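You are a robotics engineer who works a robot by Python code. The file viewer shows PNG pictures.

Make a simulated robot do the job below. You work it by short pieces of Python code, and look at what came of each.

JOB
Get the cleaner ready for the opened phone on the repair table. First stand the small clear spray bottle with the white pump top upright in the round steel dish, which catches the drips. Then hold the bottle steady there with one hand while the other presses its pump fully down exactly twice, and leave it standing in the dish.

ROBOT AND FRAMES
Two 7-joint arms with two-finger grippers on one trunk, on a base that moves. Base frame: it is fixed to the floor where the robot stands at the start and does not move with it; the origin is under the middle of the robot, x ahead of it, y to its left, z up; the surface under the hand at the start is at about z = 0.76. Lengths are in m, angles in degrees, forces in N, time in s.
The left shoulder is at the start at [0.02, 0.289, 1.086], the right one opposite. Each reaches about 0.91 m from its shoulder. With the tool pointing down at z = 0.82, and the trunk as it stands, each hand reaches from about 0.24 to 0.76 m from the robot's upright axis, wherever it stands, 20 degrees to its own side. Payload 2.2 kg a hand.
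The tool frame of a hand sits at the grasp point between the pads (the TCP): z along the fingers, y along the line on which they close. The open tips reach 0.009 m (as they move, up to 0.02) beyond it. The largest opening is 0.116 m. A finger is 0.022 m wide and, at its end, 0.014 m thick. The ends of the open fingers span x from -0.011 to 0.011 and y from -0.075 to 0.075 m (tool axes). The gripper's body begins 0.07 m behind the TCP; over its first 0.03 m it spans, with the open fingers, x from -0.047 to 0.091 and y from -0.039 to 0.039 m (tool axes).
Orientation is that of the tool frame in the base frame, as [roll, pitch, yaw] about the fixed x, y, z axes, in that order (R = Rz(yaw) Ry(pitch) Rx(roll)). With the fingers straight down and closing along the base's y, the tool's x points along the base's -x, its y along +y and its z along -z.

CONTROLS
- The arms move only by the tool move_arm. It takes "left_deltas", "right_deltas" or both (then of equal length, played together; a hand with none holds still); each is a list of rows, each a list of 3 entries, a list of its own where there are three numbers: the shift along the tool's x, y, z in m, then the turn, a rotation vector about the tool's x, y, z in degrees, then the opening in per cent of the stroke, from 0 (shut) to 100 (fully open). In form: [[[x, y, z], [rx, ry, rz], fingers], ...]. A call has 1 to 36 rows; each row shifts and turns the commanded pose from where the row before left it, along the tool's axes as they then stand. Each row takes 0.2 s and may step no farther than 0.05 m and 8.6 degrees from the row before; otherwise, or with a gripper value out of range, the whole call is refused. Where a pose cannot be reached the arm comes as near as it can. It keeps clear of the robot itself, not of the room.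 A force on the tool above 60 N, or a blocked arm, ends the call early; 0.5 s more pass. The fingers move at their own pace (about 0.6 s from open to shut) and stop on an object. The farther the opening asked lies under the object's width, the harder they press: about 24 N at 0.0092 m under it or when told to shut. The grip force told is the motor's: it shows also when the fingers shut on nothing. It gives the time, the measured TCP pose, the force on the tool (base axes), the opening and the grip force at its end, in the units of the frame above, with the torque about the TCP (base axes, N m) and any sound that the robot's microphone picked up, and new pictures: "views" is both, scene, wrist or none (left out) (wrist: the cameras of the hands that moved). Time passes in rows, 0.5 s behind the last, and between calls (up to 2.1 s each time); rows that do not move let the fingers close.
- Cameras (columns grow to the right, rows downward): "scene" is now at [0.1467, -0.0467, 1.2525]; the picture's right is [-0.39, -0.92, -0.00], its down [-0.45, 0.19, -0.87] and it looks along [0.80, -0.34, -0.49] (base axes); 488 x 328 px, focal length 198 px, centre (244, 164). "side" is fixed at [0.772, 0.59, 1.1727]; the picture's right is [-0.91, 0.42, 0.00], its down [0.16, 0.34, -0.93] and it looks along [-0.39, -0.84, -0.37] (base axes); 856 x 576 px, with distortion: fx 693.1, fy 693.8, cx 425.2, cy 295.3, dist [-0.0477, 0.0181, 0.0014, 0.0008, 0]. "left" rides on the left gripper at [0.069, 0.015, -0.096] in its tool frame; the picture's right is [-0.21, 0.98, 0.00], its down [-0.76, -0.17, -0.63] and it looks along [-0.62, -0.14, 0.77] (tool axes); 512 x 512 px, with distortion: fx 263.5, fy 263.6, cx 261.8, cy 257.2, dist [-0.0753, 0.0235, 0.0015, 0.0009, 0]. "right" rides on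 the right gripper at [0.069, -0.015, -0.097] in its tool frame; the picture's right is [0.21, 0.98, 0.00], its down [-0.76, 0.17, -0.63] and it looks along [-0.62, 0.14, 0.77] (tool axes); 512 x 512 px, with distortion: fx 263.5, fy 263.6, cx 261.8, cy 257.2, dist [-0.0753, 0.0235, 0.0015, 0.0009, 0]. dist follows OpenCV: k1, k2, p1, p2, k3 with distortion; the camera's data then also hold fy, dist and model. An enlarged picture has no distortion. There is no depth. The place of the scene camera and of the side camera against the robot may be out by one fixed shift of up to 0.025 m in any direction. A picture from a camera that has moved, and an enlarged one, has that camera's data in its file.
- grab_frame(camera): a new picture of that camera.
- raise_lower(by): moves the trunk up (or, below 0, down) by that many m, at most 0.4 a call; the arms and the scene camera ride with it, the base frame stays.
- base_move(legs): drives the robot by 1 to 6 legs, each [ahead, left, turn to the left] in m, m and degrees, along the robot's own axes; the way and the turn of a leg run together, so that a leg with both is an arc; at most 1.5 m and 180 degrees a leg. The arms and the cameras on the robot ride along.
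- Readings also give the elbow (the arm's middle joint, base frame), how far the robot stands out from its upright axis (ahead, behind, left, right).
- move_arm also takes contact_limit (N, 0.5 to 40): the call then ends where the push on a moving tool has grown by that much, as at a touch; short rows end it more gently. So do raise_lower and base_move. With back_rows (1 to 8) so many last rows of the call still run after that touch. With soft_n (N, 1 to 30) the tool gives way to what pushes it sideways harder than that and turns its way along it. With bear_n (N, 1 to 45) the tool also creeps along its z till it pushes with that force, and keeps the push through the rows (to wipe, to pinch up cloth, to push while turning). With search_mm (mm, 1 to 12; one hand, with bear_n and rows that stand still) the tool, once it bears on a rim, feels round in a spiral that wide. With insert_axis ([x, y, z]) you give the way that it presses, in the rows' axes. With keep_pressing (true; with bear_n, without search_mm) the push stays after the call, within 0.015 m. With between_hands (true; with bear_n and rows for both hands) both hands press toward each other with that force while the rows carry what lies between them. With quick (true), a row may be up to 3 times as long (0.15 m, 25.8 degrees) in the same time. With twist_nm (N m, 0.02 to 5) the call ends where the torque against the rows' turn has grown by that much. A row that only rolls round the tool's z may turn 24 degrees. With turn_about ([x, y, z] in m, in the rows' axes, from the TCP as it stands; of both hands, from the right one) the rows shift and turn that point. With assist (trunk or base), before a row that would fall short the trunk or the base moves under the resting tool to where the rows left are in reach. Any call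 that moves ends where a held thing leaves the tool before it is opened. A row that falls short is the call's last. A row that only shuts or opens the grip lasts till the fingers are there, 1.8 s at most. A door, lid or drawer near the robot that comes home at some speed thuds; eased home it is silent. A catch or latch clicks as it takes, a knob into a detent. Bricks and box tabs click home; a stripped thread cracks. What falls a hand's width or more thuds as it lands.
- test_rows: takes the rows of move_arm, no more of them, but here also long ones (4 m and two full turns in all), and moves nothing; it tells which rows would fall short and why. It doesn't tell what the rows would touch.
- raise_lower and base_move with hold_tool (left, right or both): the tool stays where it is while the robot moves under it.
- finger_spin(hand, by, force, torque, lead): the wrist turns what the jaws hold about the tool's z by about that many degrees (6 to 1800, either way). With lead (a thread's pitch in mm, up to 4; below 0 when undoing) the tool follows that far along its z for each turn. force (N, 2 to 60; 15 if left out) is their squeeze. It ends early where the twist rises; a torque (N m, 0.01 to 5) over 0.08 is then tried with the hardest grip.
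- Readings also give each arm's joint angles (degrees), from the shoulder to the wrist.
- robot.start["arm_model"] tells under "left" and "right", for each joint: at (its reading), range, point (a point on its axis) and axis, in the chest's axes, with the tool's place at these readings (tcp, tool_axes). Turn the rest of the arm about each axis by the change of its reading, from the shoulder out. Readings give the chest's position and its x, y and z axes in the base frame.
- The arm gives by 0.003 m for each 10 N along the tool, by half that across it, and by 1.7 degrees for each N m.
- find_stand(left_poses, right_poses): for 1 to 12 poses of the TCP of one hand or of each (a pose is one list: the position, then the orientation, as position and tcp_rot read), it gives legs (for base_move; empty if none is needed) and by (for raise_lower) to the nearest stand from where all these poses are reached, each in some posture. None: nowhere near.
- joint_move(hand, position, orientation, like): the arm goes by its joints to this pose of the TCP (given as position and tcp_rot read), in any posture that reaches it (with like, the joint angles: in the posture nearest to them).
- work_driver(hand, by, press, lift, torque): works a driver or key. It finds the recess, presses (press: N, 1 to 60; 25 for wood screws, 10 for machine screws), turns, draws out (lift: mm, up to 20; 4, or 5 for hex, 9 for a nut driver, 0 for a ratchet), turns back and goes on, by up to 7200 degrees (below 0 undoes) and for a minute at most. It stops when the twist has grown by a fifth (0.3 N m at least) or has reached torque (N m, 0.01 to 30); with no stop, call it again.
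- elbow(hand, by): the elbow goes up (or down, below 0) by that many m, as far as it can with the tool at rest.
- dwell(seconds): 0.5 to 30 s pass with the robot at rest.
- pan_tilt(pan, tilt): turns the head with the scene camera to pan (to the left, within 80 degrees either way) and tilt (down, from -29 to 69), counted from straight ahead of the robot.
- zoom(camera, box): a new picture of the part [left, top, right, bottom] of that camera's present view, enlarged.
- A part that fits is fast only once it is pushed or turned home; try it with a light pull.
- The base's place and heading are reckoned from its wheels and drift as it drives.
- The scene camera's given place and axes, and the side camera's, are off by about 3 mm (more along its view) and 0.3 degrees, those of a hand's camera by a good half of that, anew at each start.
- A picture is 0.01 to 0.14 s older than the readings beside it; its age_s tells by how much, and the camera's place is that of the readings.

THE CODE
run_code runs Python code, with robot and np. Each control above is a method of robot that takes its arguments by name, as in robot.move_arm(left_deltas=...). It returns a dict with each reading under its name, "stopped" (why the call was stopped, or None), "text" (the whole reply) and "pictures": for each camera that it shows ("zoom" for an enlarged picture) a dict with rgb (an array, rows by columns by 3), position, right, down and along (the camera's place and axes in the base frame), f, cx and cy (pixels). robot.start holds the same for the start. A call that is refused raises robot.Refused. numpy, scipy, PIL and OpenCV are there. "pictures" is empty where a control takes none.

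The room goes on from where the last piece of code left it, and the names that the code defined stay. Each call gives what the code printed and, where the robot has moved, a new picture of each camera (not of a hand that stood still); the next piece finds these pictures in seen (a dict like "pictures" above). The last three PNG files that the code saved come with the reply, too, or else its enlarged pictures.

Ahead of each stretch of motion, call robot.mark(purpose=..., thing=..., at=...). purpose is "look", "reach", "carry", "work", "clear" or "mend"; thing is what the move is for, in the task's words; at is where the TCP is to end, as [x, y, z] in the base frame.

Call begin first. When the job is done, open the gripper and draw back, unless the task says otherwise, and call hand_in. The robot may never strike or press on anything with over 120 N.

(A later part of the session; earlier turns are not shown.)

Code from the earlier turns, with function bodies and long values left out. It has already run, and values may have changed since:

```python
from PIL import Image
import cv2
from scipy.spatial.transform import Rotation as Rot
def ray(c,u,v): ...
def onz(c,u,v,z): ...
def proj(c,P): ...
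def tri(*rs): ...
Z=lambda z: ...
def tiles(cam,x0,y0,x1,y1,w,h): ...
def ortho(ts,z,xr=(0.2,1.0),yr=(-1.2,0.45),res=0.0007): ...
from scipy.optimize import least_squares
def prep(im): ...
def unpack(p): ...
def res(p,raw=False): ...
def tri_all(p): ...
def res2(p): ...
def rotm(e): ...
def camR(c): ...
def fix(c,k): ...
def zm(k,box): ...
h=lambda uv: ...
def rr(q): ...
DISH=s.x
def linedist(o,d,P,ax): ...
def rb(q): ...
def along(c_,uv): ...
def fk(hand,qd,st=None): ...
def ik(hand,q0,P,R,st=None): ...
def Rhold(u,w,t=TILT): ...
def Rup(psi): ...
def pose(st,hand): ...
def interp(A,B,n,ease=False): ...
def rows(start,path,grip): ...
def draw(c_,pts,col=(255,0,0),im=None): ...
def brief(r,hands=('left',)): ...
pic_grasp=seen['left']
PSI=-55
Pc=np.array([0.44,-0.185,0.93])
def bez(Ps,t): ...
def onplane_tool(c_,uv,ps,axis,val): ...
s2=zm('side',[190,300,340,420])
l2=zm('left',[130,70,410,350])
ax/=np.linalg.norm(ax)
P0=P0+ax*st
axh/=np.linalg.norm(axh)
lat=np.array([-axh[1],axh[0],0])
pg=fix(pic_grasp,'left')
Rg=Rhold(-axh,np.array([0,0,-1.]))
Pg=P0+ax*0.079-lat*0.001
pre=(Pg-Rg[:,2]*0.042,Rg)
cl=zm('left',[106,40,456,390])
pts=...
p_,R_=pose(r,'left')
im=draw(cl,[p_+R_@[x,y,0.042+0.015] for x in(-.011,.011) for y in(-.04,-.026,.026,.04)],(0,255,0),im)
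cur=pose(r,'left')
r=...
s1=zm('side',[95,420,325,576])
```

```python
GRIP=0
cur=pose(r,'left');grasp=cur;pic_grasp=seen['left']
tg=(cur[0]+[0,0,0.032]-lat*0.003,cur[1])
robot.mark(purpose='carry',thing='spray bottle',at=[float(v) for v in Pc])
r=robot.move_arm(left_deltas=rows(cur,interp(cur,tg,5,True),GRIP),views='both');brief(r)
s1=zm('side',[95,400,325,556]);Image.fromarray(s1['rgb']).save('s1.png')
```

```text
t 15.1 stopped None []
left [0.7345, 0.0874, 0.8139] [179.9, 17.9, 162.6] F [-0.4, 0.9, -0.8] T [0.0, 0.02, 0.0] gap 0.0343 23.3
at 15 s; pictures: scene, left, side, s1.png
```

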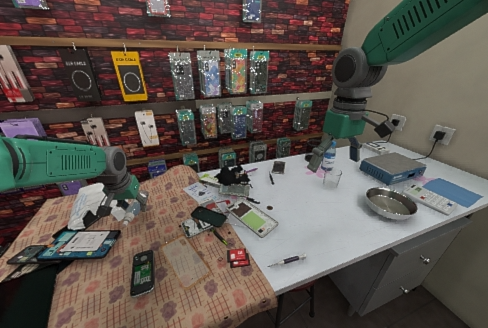

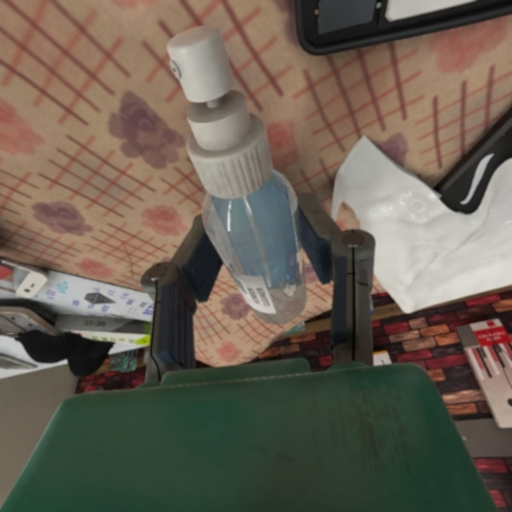

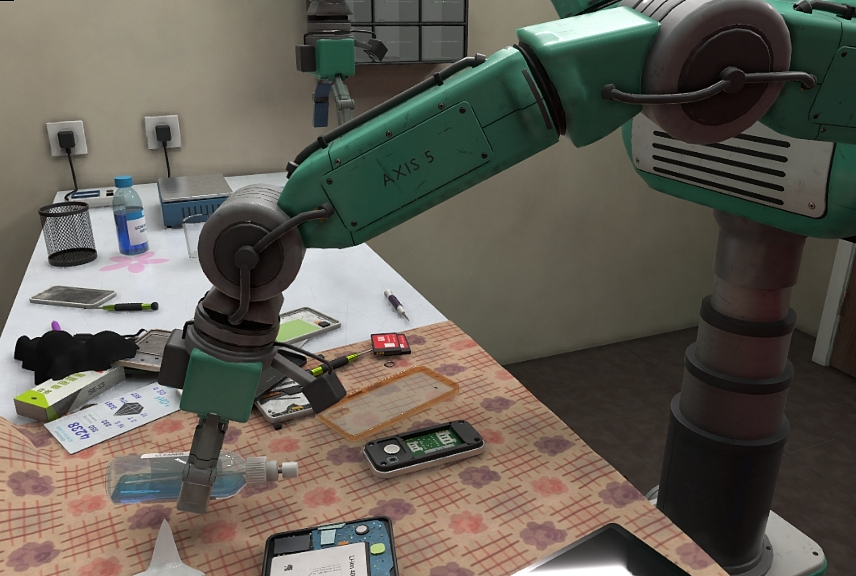

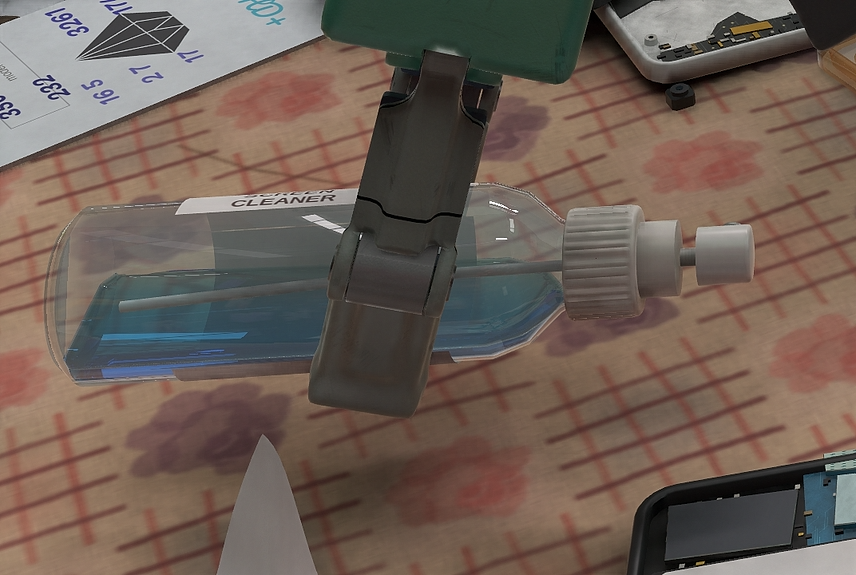

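```python
cur=pose(r,'left')
Pc=np.array([0.44,-0.185,0.915]);Rc=Rup(PSI)
n=32
rv=Rot.from_matrix(cur[1].T@Rc).as_rotvec()
w=np.r_[0.1,.3,.5,.8,np.ones(25),.8,.5,.25];tr=np.cumsum(w)/w.sum()
w=np.r_[.4,.7,np.ones(27),.8,.6,.3];tp=np.cumsum(w)/w.sum()
ctrl=[cur[0],cur[0]+[-0.04,-0.02,.08],np.array([0.50,-0.07,0.915]),Pc]
path=[(bez(ctrl,a_),cur[1]@Rot.from_rotvec(rv*b_).as_matrix()) for a_,b_ in zip(tp,tr)]
botT=grasp[1].T@(P0+ax*0.154-grasp[0]);topT=grasp[1].T@(P0-grasp[0])
print([round(float((P+R@botT)[2]),3) for P,R in path])
rw=rows(cur,path,GRIP)
t=robot.test_rows(left_deltas=rw)['text'];print(t)
if t.startswith('every row is in reach'):
    robot.mark(purpose='carry',thing='spray bottle',at=[float(v) for v in Pc])
    r=robot.move_arm(left_deltas=rw,views='both');print(r['text'])
```

```text
[0.814, 0.818, 0.825, 0.83, 0.835, 0.838, 0.841, 0.844, 0.846, 0.848, 0.849, 0.849, 0.85, 0.85, 0.85, 0.85, 0.849, 0.848, 0.847, 0.847, 0.846, 0.845, 0.844, 0.843, 0.842, 0.842, 0.841, 0.841, 0.841, 0.841, 0.841, 0.841]
every row is in reach
time: 21.9
left_position: [0.4373, -0.1812, 0.9151]
left_tcp_rot: [180.0, -72.3, -55.2]
left_ft_force: [-0.2, 0.3, -0.7]
left_wrist_torque: [0.0, -0.01, -0.01]
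left_finger_gap: 0.0343
left_finger_force: 23.8
left_joint angles: [73.2, 9.4, 88.3, 112.7, 7.6, 51.4, 72.1]
left_elbow: [0.3675, 0.3178, 0.9762]
right_position: [0.45, -0.414, 1.0113]
right_tcp_rot: [179.9, 0.0, -179.9]
right_ft_force: [0.6, -0.2, 0.1]
right_wrist_torque: [-0.01, 0.01, 0.0]
right_finger_gap: 0.1144
right_finger_force: 0.0
right_joint angles: [161.6, 17.7, -5.6, 107.5, -18.6, -53.1, 0.1]
right_elbow: [0.1598, -0.4023, 1.4007]
left joints allow a turn about the tool's z of: [160.0, -150.0]
trunk travel left (down, up): [-0.229, 0.261]
robot x, y, heading: [-0.0013, -0.0011, -0.1]
stands out: [0.497, 0.274, 0.377, 0.488]
chest position: [0.0029, -0.0019, 1.0803]
chest axes: [[1.0, 0.0, -0.0038], [0.0, 1.0, 0.0021], [0.0038, -0.0021, 1.0]]
head pan, tilt: [-23.2, 28.8]
at 22 s; pictures: scene, left, side
```

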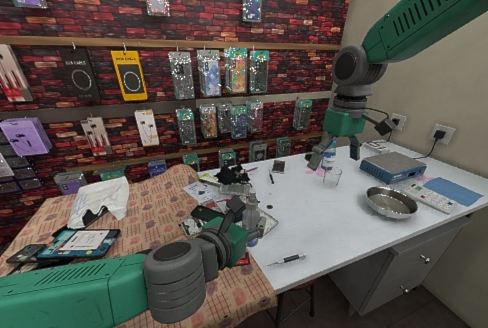

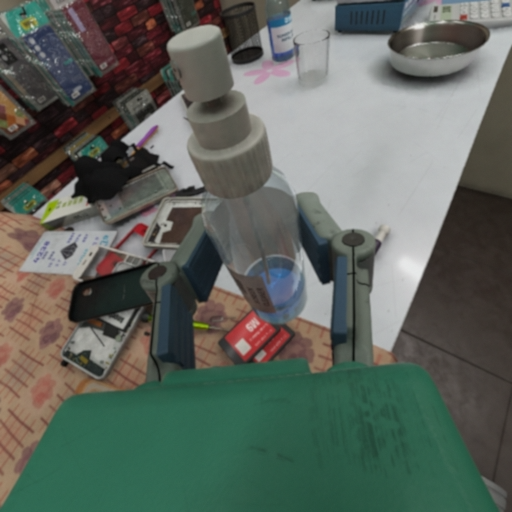

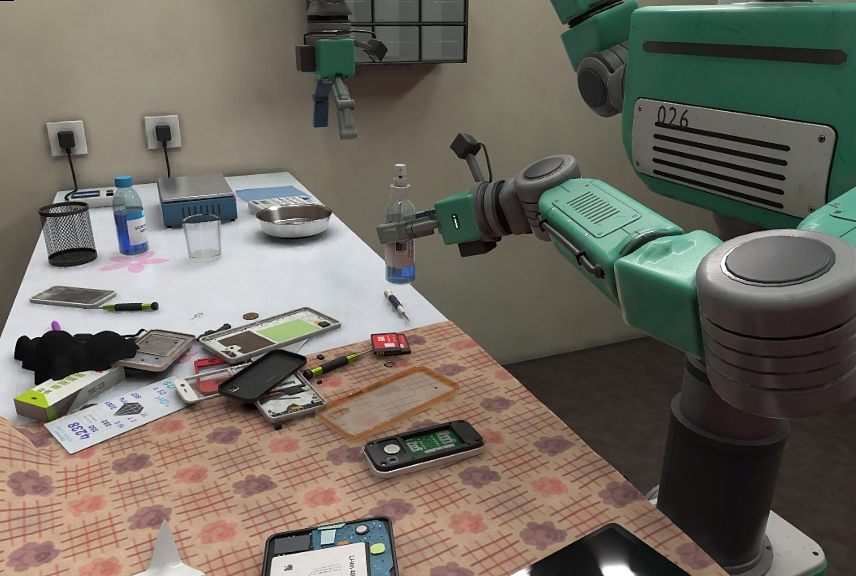

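```python
carry=pose(r,'left')
v1=zm('side',[305,158,500,290]);v2=zm('scene',[215,180,295,240])
robot.mark(purpose='carry',thing='spray bottle',at=[0.438,-0.722,0.915])
r=robot.base_move(legs=[[0.0,-0.54,0.0]],contact_limit=15);print(r['text'])
def outline(c_,ps,scale=1):
    B=ps[0]+ps[1]@botT;Tp=ps[0]+ps[1]@topT;u=(Tp-B)/np.linalg.norm(Tp-B)
    n_=np.cross(u,B-c_['position']);n_/=np.linalg.norm(n_)
    pts=[B+u*h_+n_*k*r_ for h_,r_ in [(0.002,.0196),(.025,.0196),(.05,.0196),(.075,.0196),(.095,.0196),(.12,.0125),(.142,.0066),(.154,.0066)] for k in(-1,1)]
    im=cv2.resize(c_['rgb'],None,fx=scale,fy=scale,interpolation=cv2.INTER_CUBIC)
    for u_,v_ in proj(c_,pts): cv2.circle(im,(int(round((u_+.5)*scale-.5)),int(round((v_+.5)*scale-.5))),2,(255,0,0),-1)
    return im
Image.fromarray(outline(v1,carry)).save('v1.png');Image.fromarray(outline(v2,carry,2)).save('v2.png')
```

```text
time: 33.0
left_position: [0.4377, -0.7147, 0.9144]
left_tcp_rot: [-179.8, -72.2, -54.9]
left_ft_force: [0.2, -0.8, -0.1]
left_wrist_torque: [-0.01, -0.02, -0.02]
left_finger_gap: 0.0343
left_finger_force: 24.3
left_joint angles: [73.2, 9.4, 88.3, 112.7, 7.7, 51.3, 72.1]
left_elbow: [0.3667, -0.216, 0.9757]
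right_position: [0.4509, -0.9453, 1.011]
right_tcp_rot: [179.7, -0.1, -179.5]
right_ft_force: [0.1, -0.6, 0.6]
right_wrist_torque: [0.0, -0.01, -0.03]
right_finger_gap: 0.1144
right_finger_force: 0.1
right_joint angles: [161.6, 17.6, -5.6, 107.5, -18.6, -53.1, 0.1]
right_elbow: [0.1621, -0.9337, 1.3997]
trunk travel left (down, up): [-0.225, 0.265]
robot x, y, heading: [-0.0048, -0.538, 0.4]
stands out: [0.497, 0.275, 0.376, 0.489]
chest position: [0.0021, -0.5395, 1.0804]
chest axes: [[1.0, 0.008, -0.0038], [-0.008, 1.0, 0.0027], [0.0038, -0.0027, 1.0]]
head pan, tilt: [-23.2, 28.8]
at 33 s; pictures: scene, right, left, side, v1.png, v2.png
```

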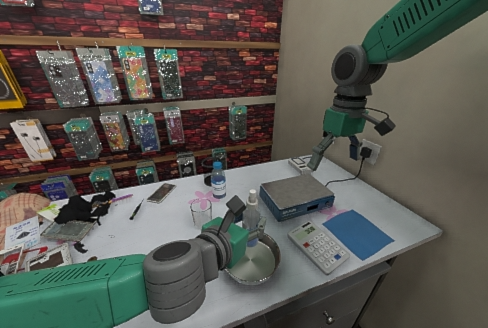

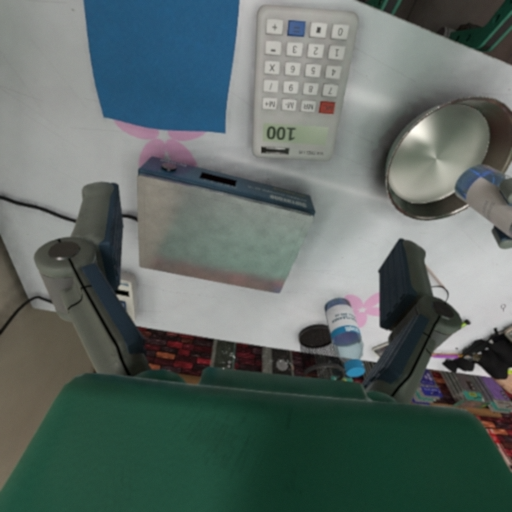

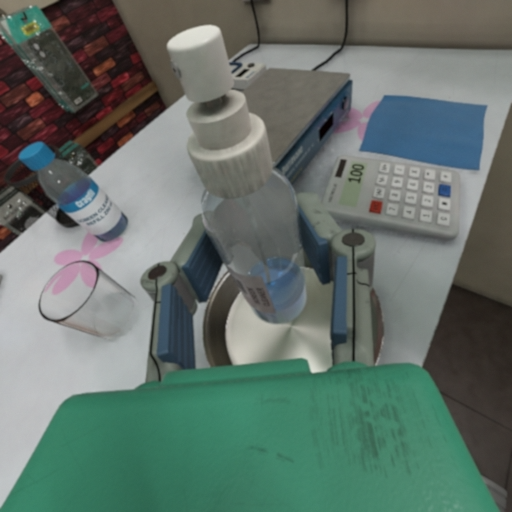

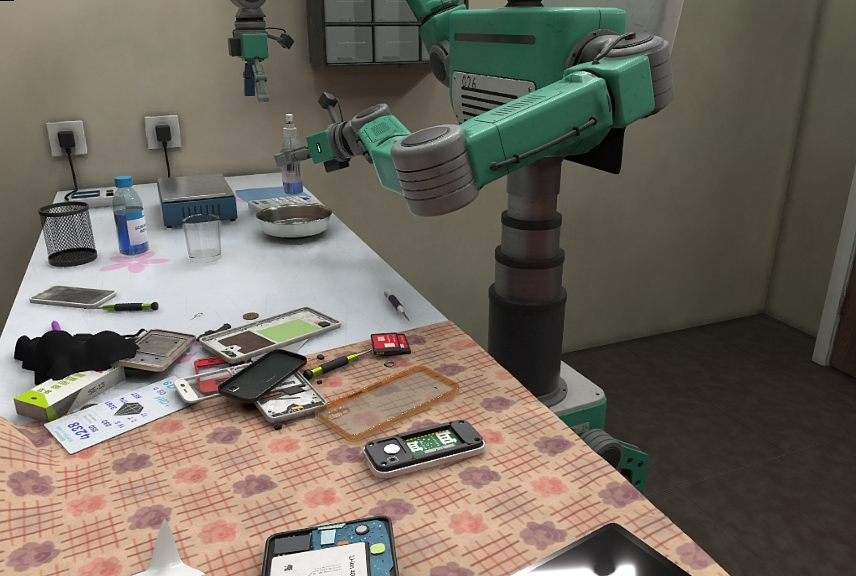

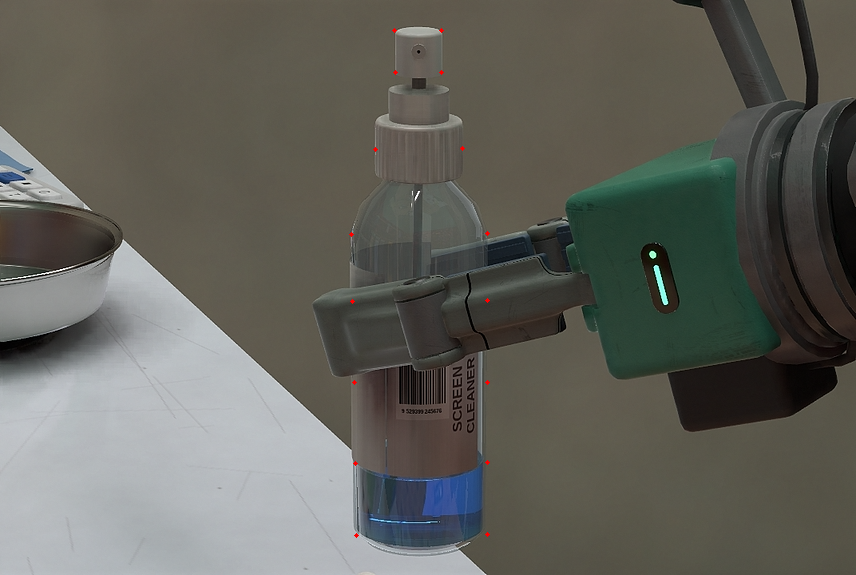

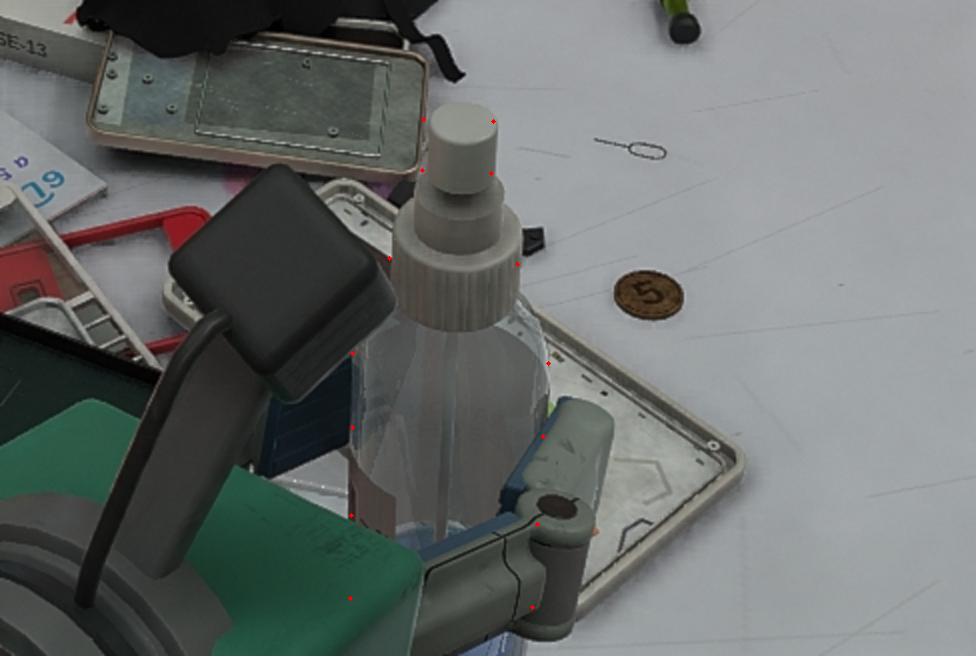

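```python
sil=[(v1,(352,240),0),(v1,(486,240),0),(v1,(354,500),0),(v1,(483,500),0),(v1,(395,45),2),(v1,(442,45),2),(v1,(375,150),1),(v1,(462,150),1),
(v2,h((429,150)),2),(v2,h((497,150)),2),(v2,h((392,260)),1),(v2,h((521,260)),1),(v2,h((551,385)),0),(v2,h((353,420)),0),(v2,h((527,650)),0)]
def ru(q):
    P=np.array([q[0],q[1],0.915]);u=np.array([q[2],q[3],1]);u/=np.linalg.norm(u)
    return [linedist(*ray(c_,*uv),P,u)-q[4+k] for c_,uv,k in sil]
s=least_squares(ru,[.44,-.184,0,0,.0196,.0125,.0066]);print(s.x,np.abs(s.fun).max())
uT=carry[1].T@np.r_[s.x[2:4],1];uT/=np.linalg.norm(uT);print('uT',uT,(topT-botT)/0.154,np.degrees(np.arcsin(uT[2])))
e1=zm('right',[362,80,512,230]);e2=zm('scene',[180,185,330,290]);e3=zm('side',[195,105,400,245])
for nm,c_,sc in(('e1',e1,2),('e2',e2,2),('e3',e3,1)):
    im=outline(c_,pose(r,'left'),sc)
    th=np.linspace(0,2*np.pi,36)
    pts=[[DISH[0]+DISH[3]*np.cos(t_),DISH[1]+DISH[3]*np.sin(t_),DISH[2]] for t_ in th]+[[DISH[0]+DISH[5]*np.cos(t_),DISH[1]+DISH[5]*np.sin(t_),DISH[4]] for t_ in th]+[[DISH[0],DISH[1],DISH[4]]]
    for u_,v_ in proj(c_,pts): cv2.circle(im,(int(round((u_+.5)*sc-.5)),int(round((v_+.5)*sc-.5))),2,(0,255,0),-1)
    Image.fromarray(im).save(nm+'.png')
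```

```text
[ 0.4374 -0.1861 -0.018  -0.0082  0.0195  0.0125  0.0065] 0.0005145735743035396
uT [ 0.9514  0.0194 -0.3073] [ 0.952   0.0076 -0.306 ] -17.89732705041875
at 33 s; pictures: e1.png, e2.png, e3.png
```

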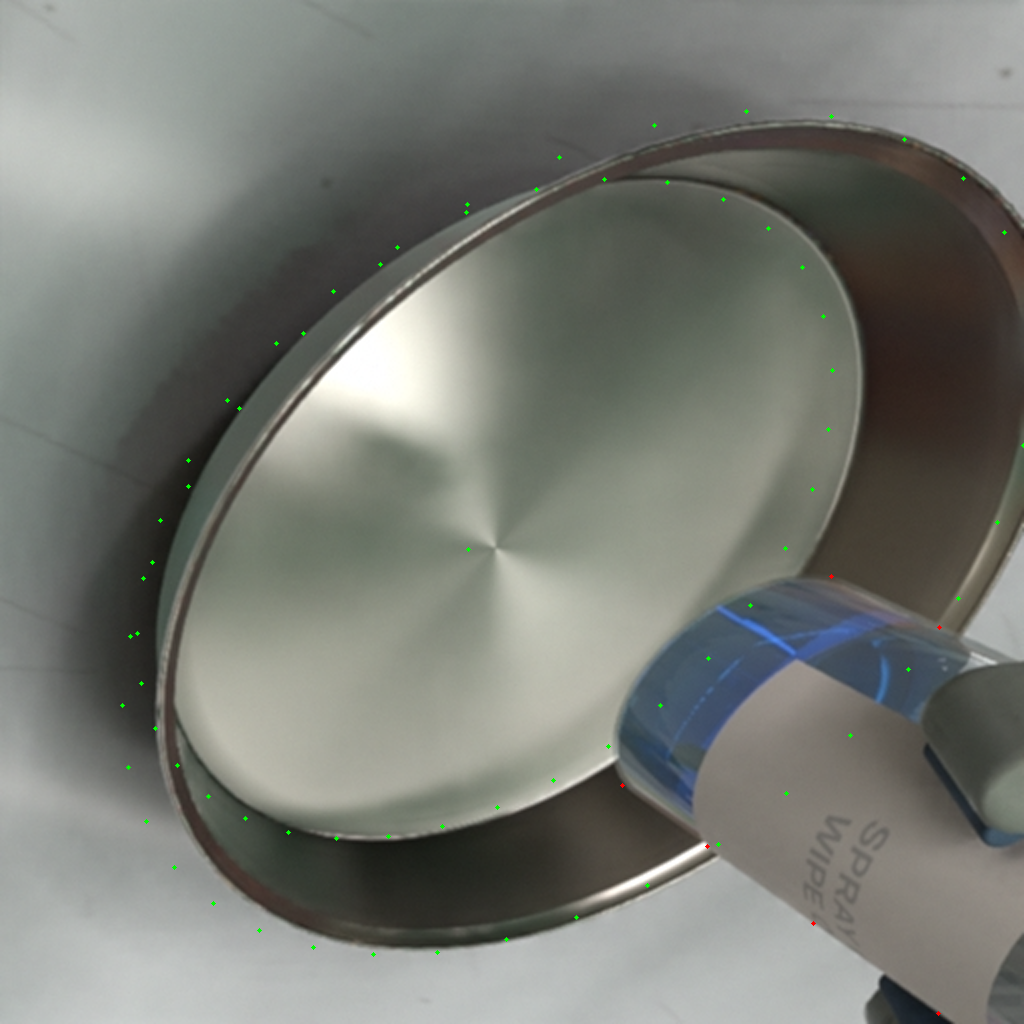

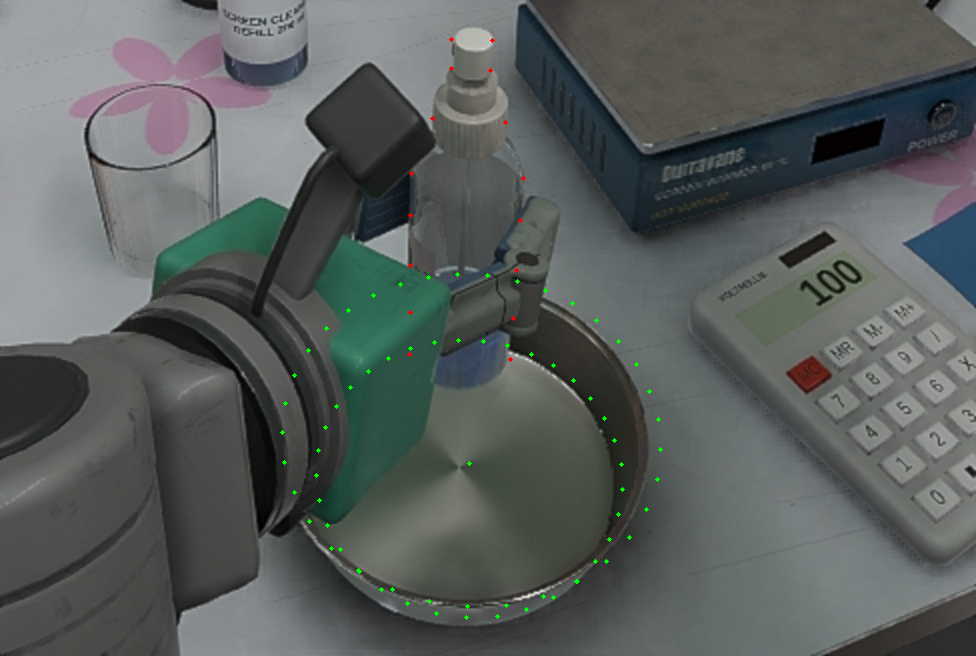

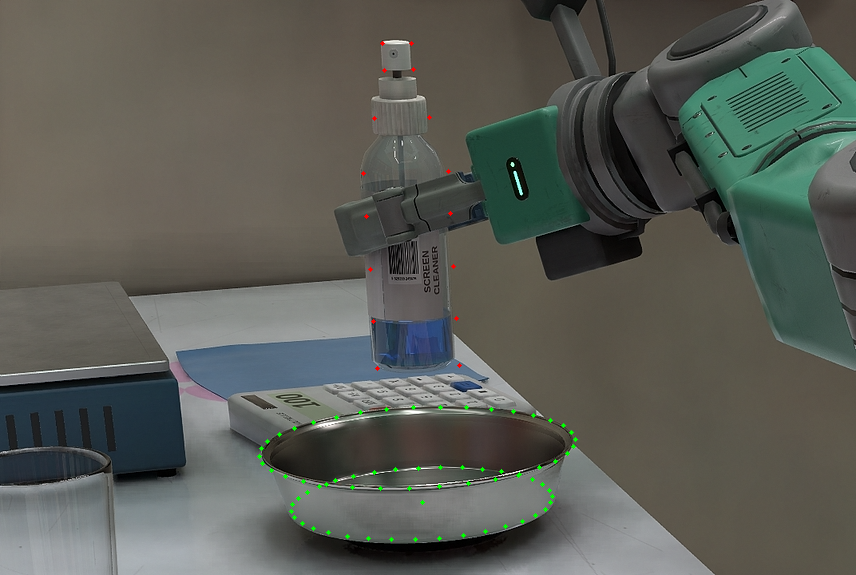

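```python
DC,e=tri(ray(e1,*h((497,548))),ray(e2,*h((460,468))));print(DC,e)
cur=pose(r,'left')
uT=np.array([0.9517,0.015,-0.307]);uT/=np.linalg.norm(uT)
u=cur[1]@uT;print(u)
Rp=Rot.from_rotvec(np.cross(u,[0,0,1.])).as_matrix()@cur[1]
Pp=np.array([DC[0],DC[1],0.7733])-Rp@botT
path=interp(cur,(Pp+[0,0,0.005],Rp),7)+[(Pp+[0,0,0.005-0.001*i],Rp) for i in range(1,13)]
robot.mark(purpose='carry',thing='spray bottle',at=[float(v) for v in Pp])
r=robot.move_arm(left_deltas=rows(cur,path,GRIP),contact_limit=3.5,views='both');print(Pp);print(r['text'])
e3=zm('side',[215,125,395,245]);Image.fromarray(e3['rgb']).save('e3.png')
e1=zm('right',[362,80,512,230]);Image.fromarray(e1['rgb']).resize((900,900),Image.BICUBIC).save('e1.png')
```

```text
[ 0.4378 -0.7202  0.7748] [0.00012181859446536585, 0.00012181859446549786]
[-0.0139 -0.0082  0.9999]
[ 0.4384 -0.7156  0.8474]
time: 37.6
left_position: [0.4368, -0.7163, 0.8475]
left_tcp_rot: [177.0, -72.1, -51.9]
left_ft_force: [0.1, 0.0, -1.3]
left_wrist_torque: [0.0, 0.02, -0.01]
left_finger_gap: 0.0343
left_finger_force: 23.8
left_joint angles: [65.7, 9.4, 85.4, 107.9, -1.2, 46.5, 74.0]
left_elbow: [0.3484, -0.2134, 0.9276]
right_position: [0.4523, -0.9448, 1.0123]
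right_tcp_rot: [179.8, -0.1, -179.5]
right_ft_force: [0.0, 0.0, 0.1]
right_wrist_torque: [0.01, -0.01, 0.0]
right_finger_gap: 0.1144
right_finger_force: 0.1
right_joint angles: [161.5, 17.6, -5.6, 107.5, -18.6, -53.1, 0.1]
right_elbow: [0.1621, -0.9337, 1.3997]
left joints allow a turn about the tool's z of: [160.0, -160.0]
trunk travel left (down, up): [-0.225, 0.265]
robot x, y, heading: [-0.0048, -0.5379, 0.4]
stands out: [0.497, 0.275, 0.376, 0.488]
chest position: [0.0043, -0.5392, 1.0809]
chest axes: [[1.0, 0.008, -0.0037], [-0.008, 1.0, 0.002], [0.0037, -0.002, 1.0]]
head pan, tilt: [-23.2, 28.8]
stopped in row 15 (left hand): the force on the tool changed by as much as was asked; the commanded pose now lies on the row's line, as far along as the tool got
at 38 s; pictures: scene, left, side, e3.png, e1.png
```

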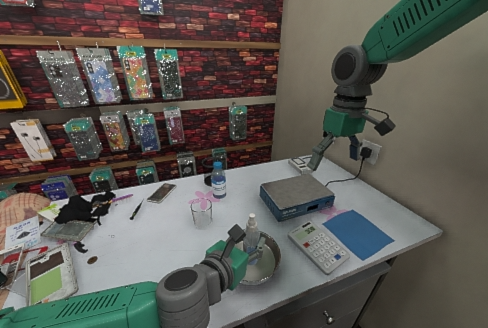

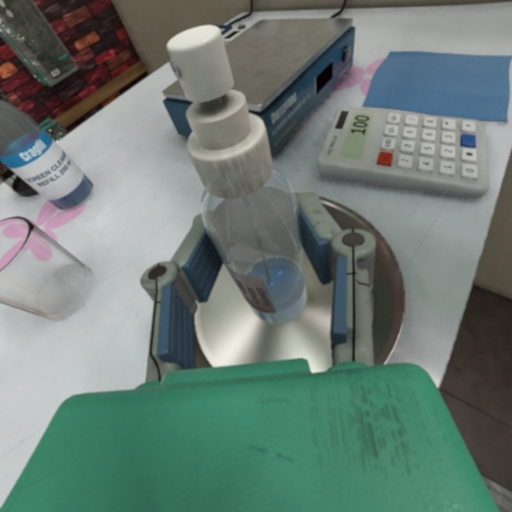

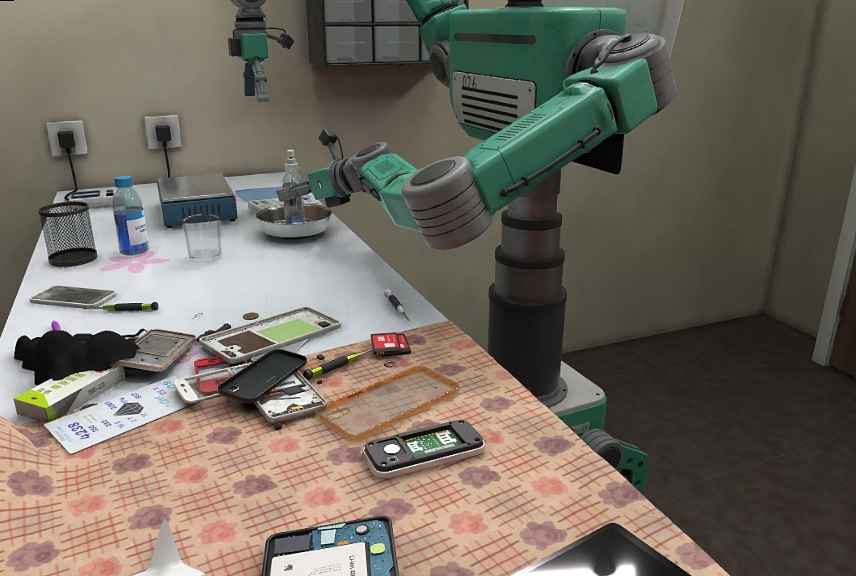

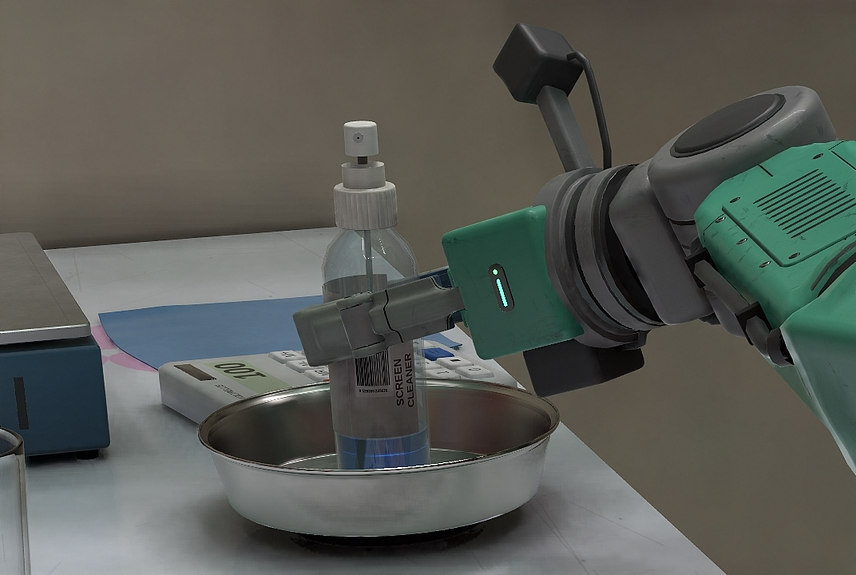

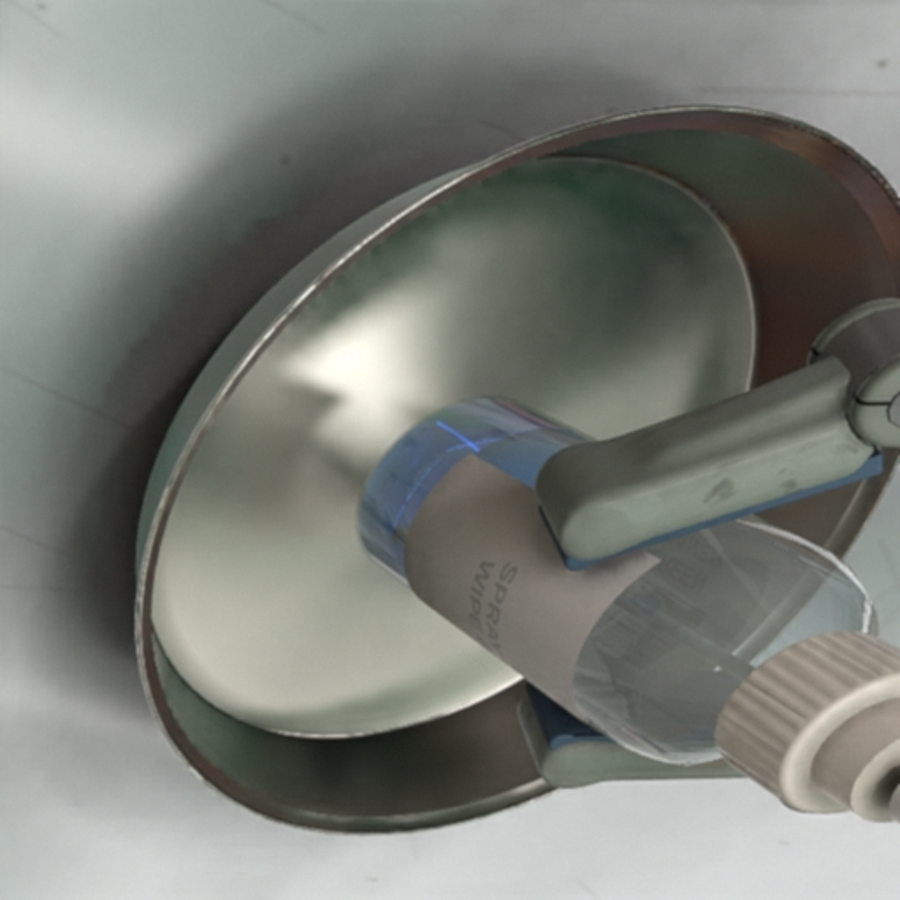

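```python
curL=pose(r,'left');curR=pose(r,'right')
HT=curL[0]+curL[1]@(botT+uT*0.154);print('head top',HT)
Rd=rotm([180,0,180.4])
hov=HT+[0,0,0.02+0.014]
n=11
ts=np.arange(1,n+1)/n;ts=0.4*ts+0.6*(0.5-0.5*np.cos(np.pi*ts))
ori=interp(curR,(hov,Rd),n)
path=[(bez([curR[0],np.r_[hov[:2],1.005],hov],t_),o_[1]) for t_,o_ in zip(ts,ori)]
rwR=rows(curR,path,np.r_[70,40,10,np.zeros(n-3)])
rwL=rows(curL,interp(curL,(curL[0]+[0,0,-0.001],curL[1]),2),0)+[[[0,0,0],[0,0,0],0]]*(n-2)
t=robot.test_rows(left_deltas=rwL+[[[0,0,0],[0,0,0],0]],right_deltas=rwR+[[[0,0,0.028],[0,0,0],0]])['text'];print(t)
if t.startswith('every row is in reach'):
    robot.mark(purpose='reach',thing='pump of the spray bottle',at=[float(v) for v in hov])
    r=robot.move_arm(left_deltas=rwL,right_deltas=rwR,views='both');brief(r,('left','right'))
    e3=zm('side',[240,110,360,190]);Image.fromarray(e3['rgb']).save('e3.png')
    e2=zm('scene',[210,175,300,235]);Image.fromarray(e2['rgb']).resize((976,656),Image.BICUBIC).save('e2.png')
    e1=zm('right',[170,130,350,310]);Image.fromarray(e1['rgb']).resize((1024,1024),Image.BICUBIC).save('e1.png')
```

```text
head top [ 0.4362 -0.7208  0.9274]
every row is in reach
t 40.9 stopped None []
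left [0.4402, -0.7148, 0.8485] [176.6, -72.2, -51.7] F [0.1, -0.5, 2.5] T [-0.04, 0.01, -0.01] gap 0.0343 23.8
right [0.4355, -0.7209, 0.9618] [-179.8, 0.0, -179.6] F [0.0, -0.5, 0.5] T [0.01, -0.02, 0.01] gap 0.0 18.4
at 41 s; pictures: scene, right, side, e3.png, e2.png, e1.png
```

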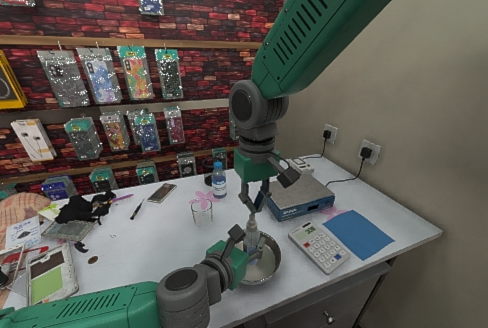

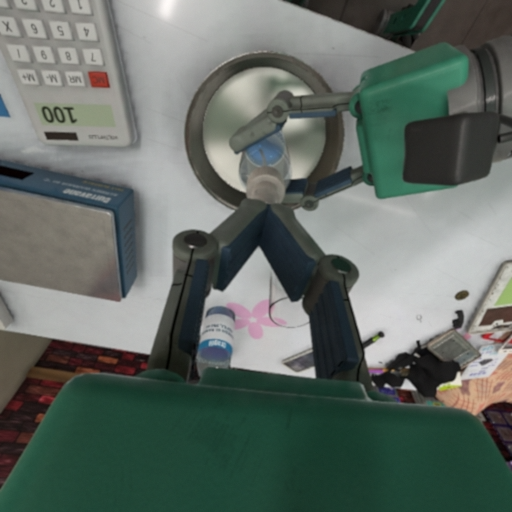

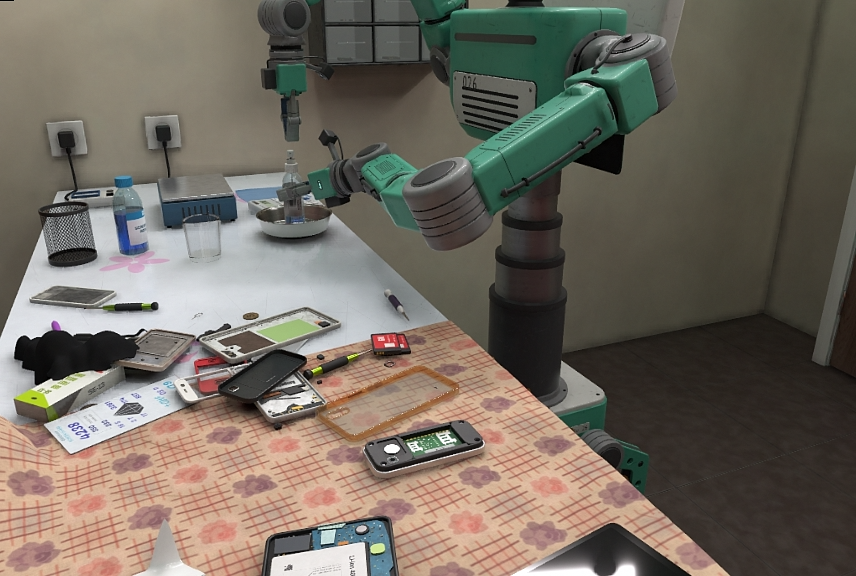

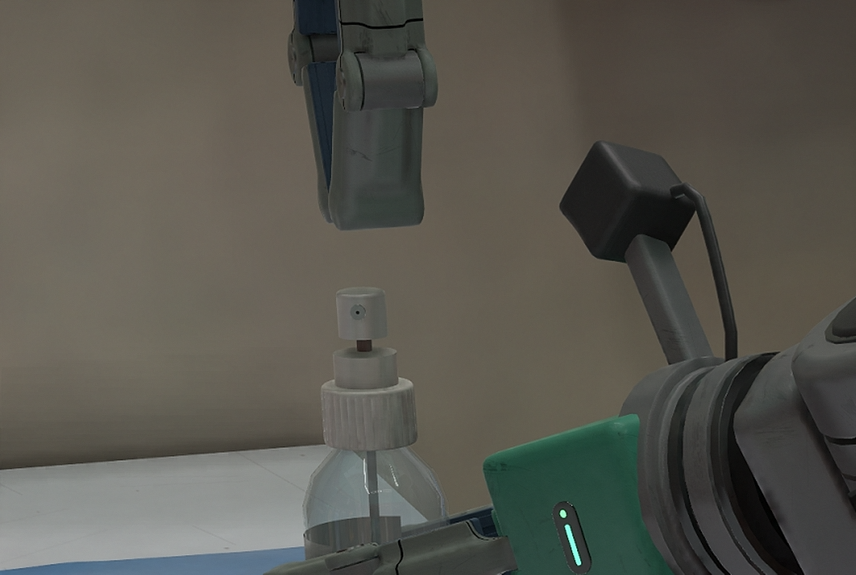

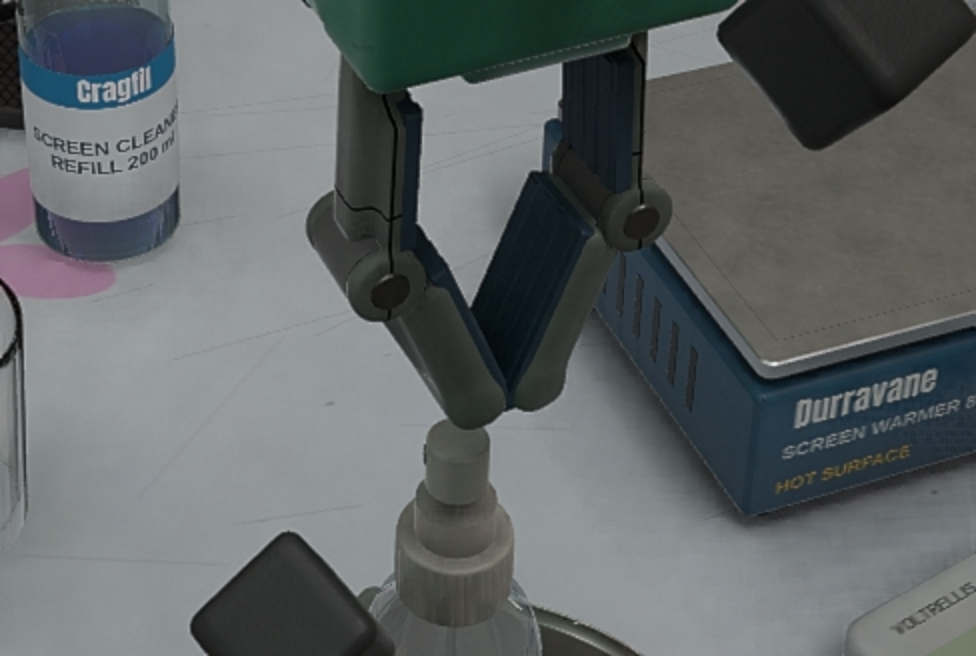

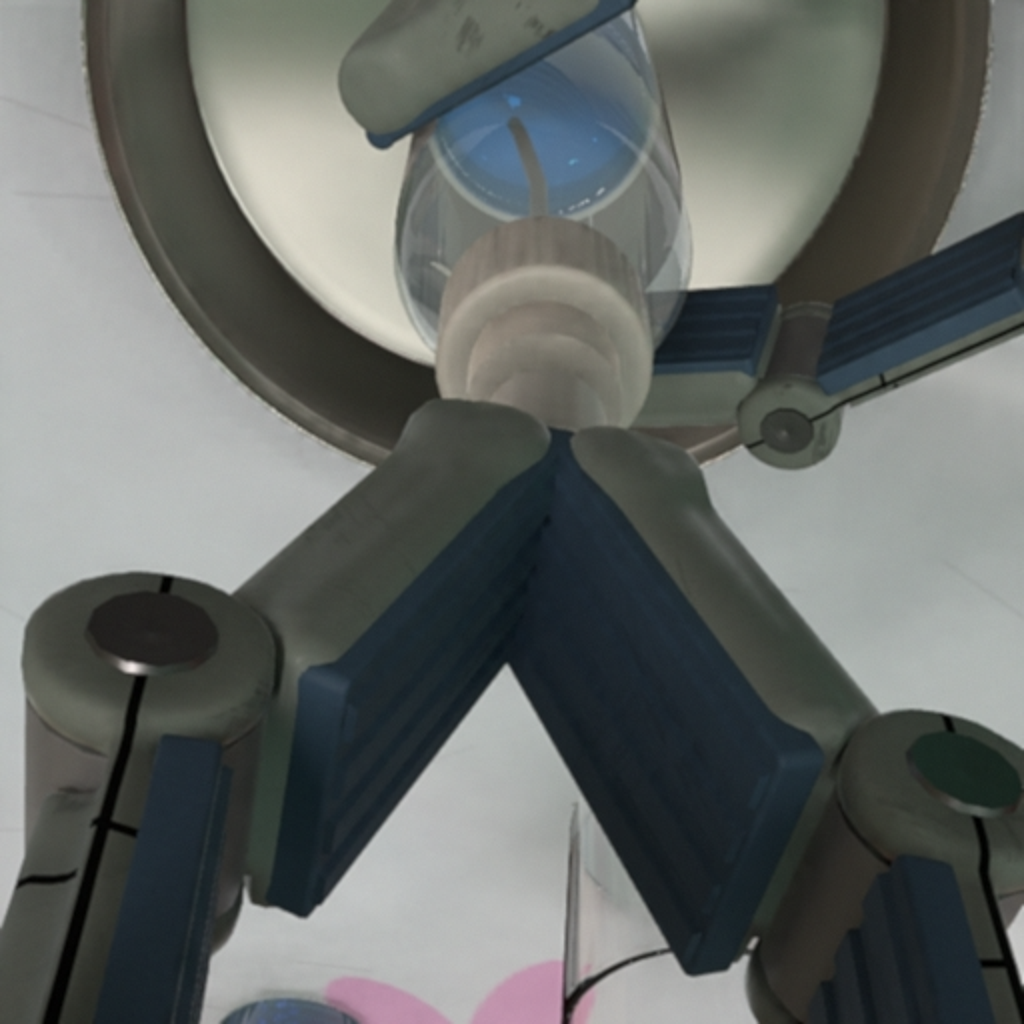

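```python
curR=pose(r,'right')
print('seam',tri(ray(e2,*h((506,410))),ray(e1,*h((562,431)))),curR[0]+curR[1]@[0.0105,0,0.015])
print('collar top centre',tri(ray(e2,*h((455,530))),ray(e1,*h((545,368)))))
print('head top scene',onz(e2,*h((458,440)),0.928),'side',tri(ray(e2,*h((458,440))),ray(e3,361,292)))
print('tip side',tri(ray(e3,371,223),(curR[0]+[0,0,-0.017],np.array([0.24,0.97,0]))))
l3=zm('left',[90,0,330,240]);Image.fromarray(l3['rgb']).resize((1024,1024),Image.BICUBIC).save('l3.png')
pL=pose(r,'left');print(pL[0]+pL[1]@(botT+uT*0.154),pL[1]@uT)
```

```text
seam (array([ 0.4218, -0.7218,  0.9483]), [0.0002781032958624895, 0.00027810329586246097]) [ 0.425  -0.721   0.9468]
collar top centre (array([ 0.4375, -0.7192,  0.903 ]), [0.00016887138692830829, 0.00016887138692814256])
head top scene [ 0.4377 -0.7192  0.928 ] side (array([ 0.4397, -0.7202,  0.9268]), [0.0005981676826010796, 0.0005981676826011227])
tip side (array([ 0.435 , -0.7235,  0.9448]), [0.00015011019726252837, 0.00014994368693654528])
[ 0.4397 -0.7191  0.9284] [0.0015 0.0033 1.    ]
at 41 s; pictures: l3.png
```

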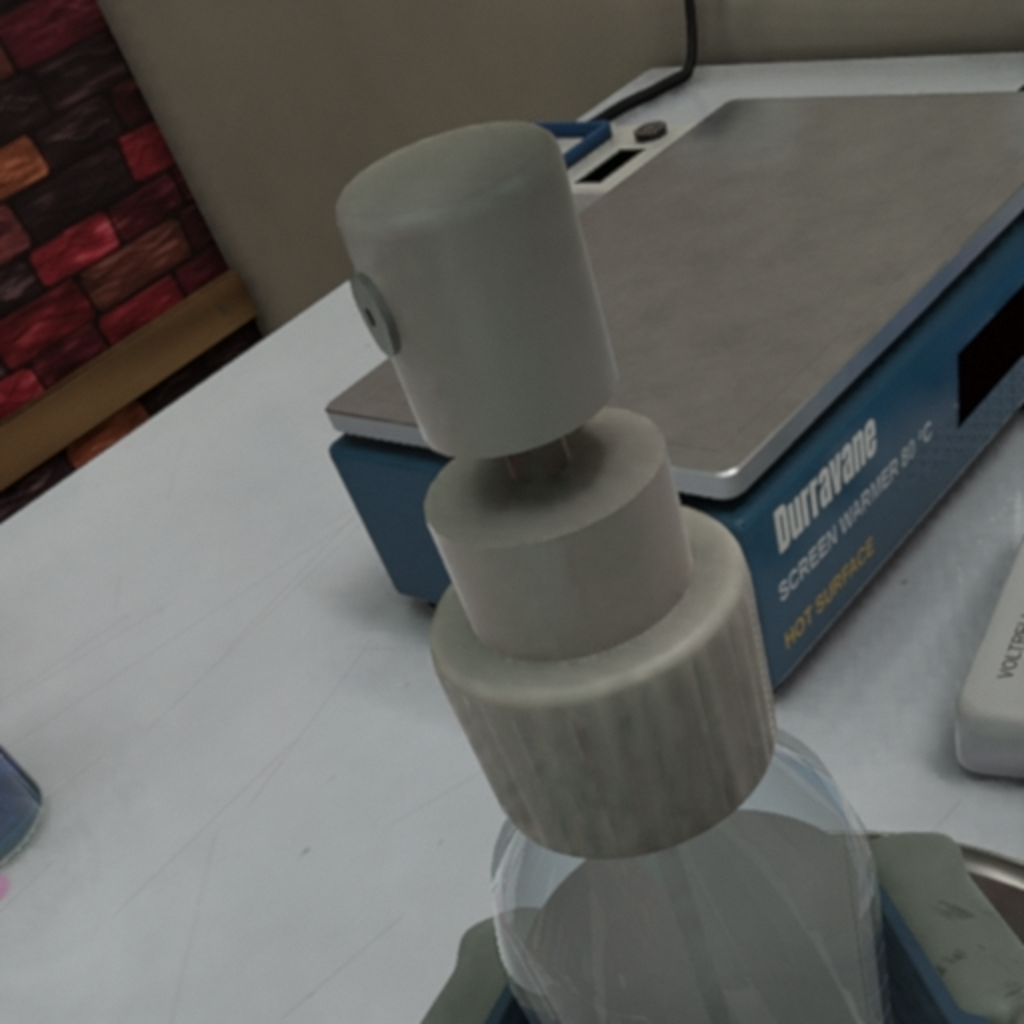

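```python
tg=(curR[0]+[0.0043,0.0021,-0.0155],curR[1])
robot.mark(purpose='reach',thing='pump of the spray bottle',at=[float(v) for v in tg[0]])
r=robot.move_arm(right_deltas=rows(curR,interp(curR,tg,4,True),0));brief(r,('left','right'));print(tg[0])
def look(tag=''):
    a_=zm('side',[262,128,322,188]);b_=zm('scene',[228,195,278,240]);c_=zm('left',[110,0,310,200])
    ims=[cv2.resize(x['rgb'],(int(x['rgb'].shape[1]*560/x['rgb'].shape[0]),560),interpolation=cv2.INTER_CUBIC) for x in (a_,b_,c_)]
    ims=[i[:,max(0,i.shape[1]//2-260):i.shape[1]//2+260] for i in ims]
    im=np.clip(255*(np.hstack(ims)/255.)**0.75,0,255).astype(np.uint8)
    Image.fromarray(im).save('look%s.png'%tag);return a_,b_,c_
K0=look()
```

```text
t 42.0 stopped None []
left [0.4402, -0.7148, 0.8485] [176.8, -72.1, -51.7] F [-0.5, -0.6, 2.4] T [-0.05, 0.03, -0.02] gap 0.0343 23.6
right [0.4388, -0.7189, 0.947] [-179.8, -0.1, -179.6] F [-0.1, 0.5, 0.0] T [-0.02, -0.02, 0.0] gap 0.0 18.9
[ 0.4398 -0.7188  0.9463]
at 42 s; pictures: scene, right, side, look.png
```

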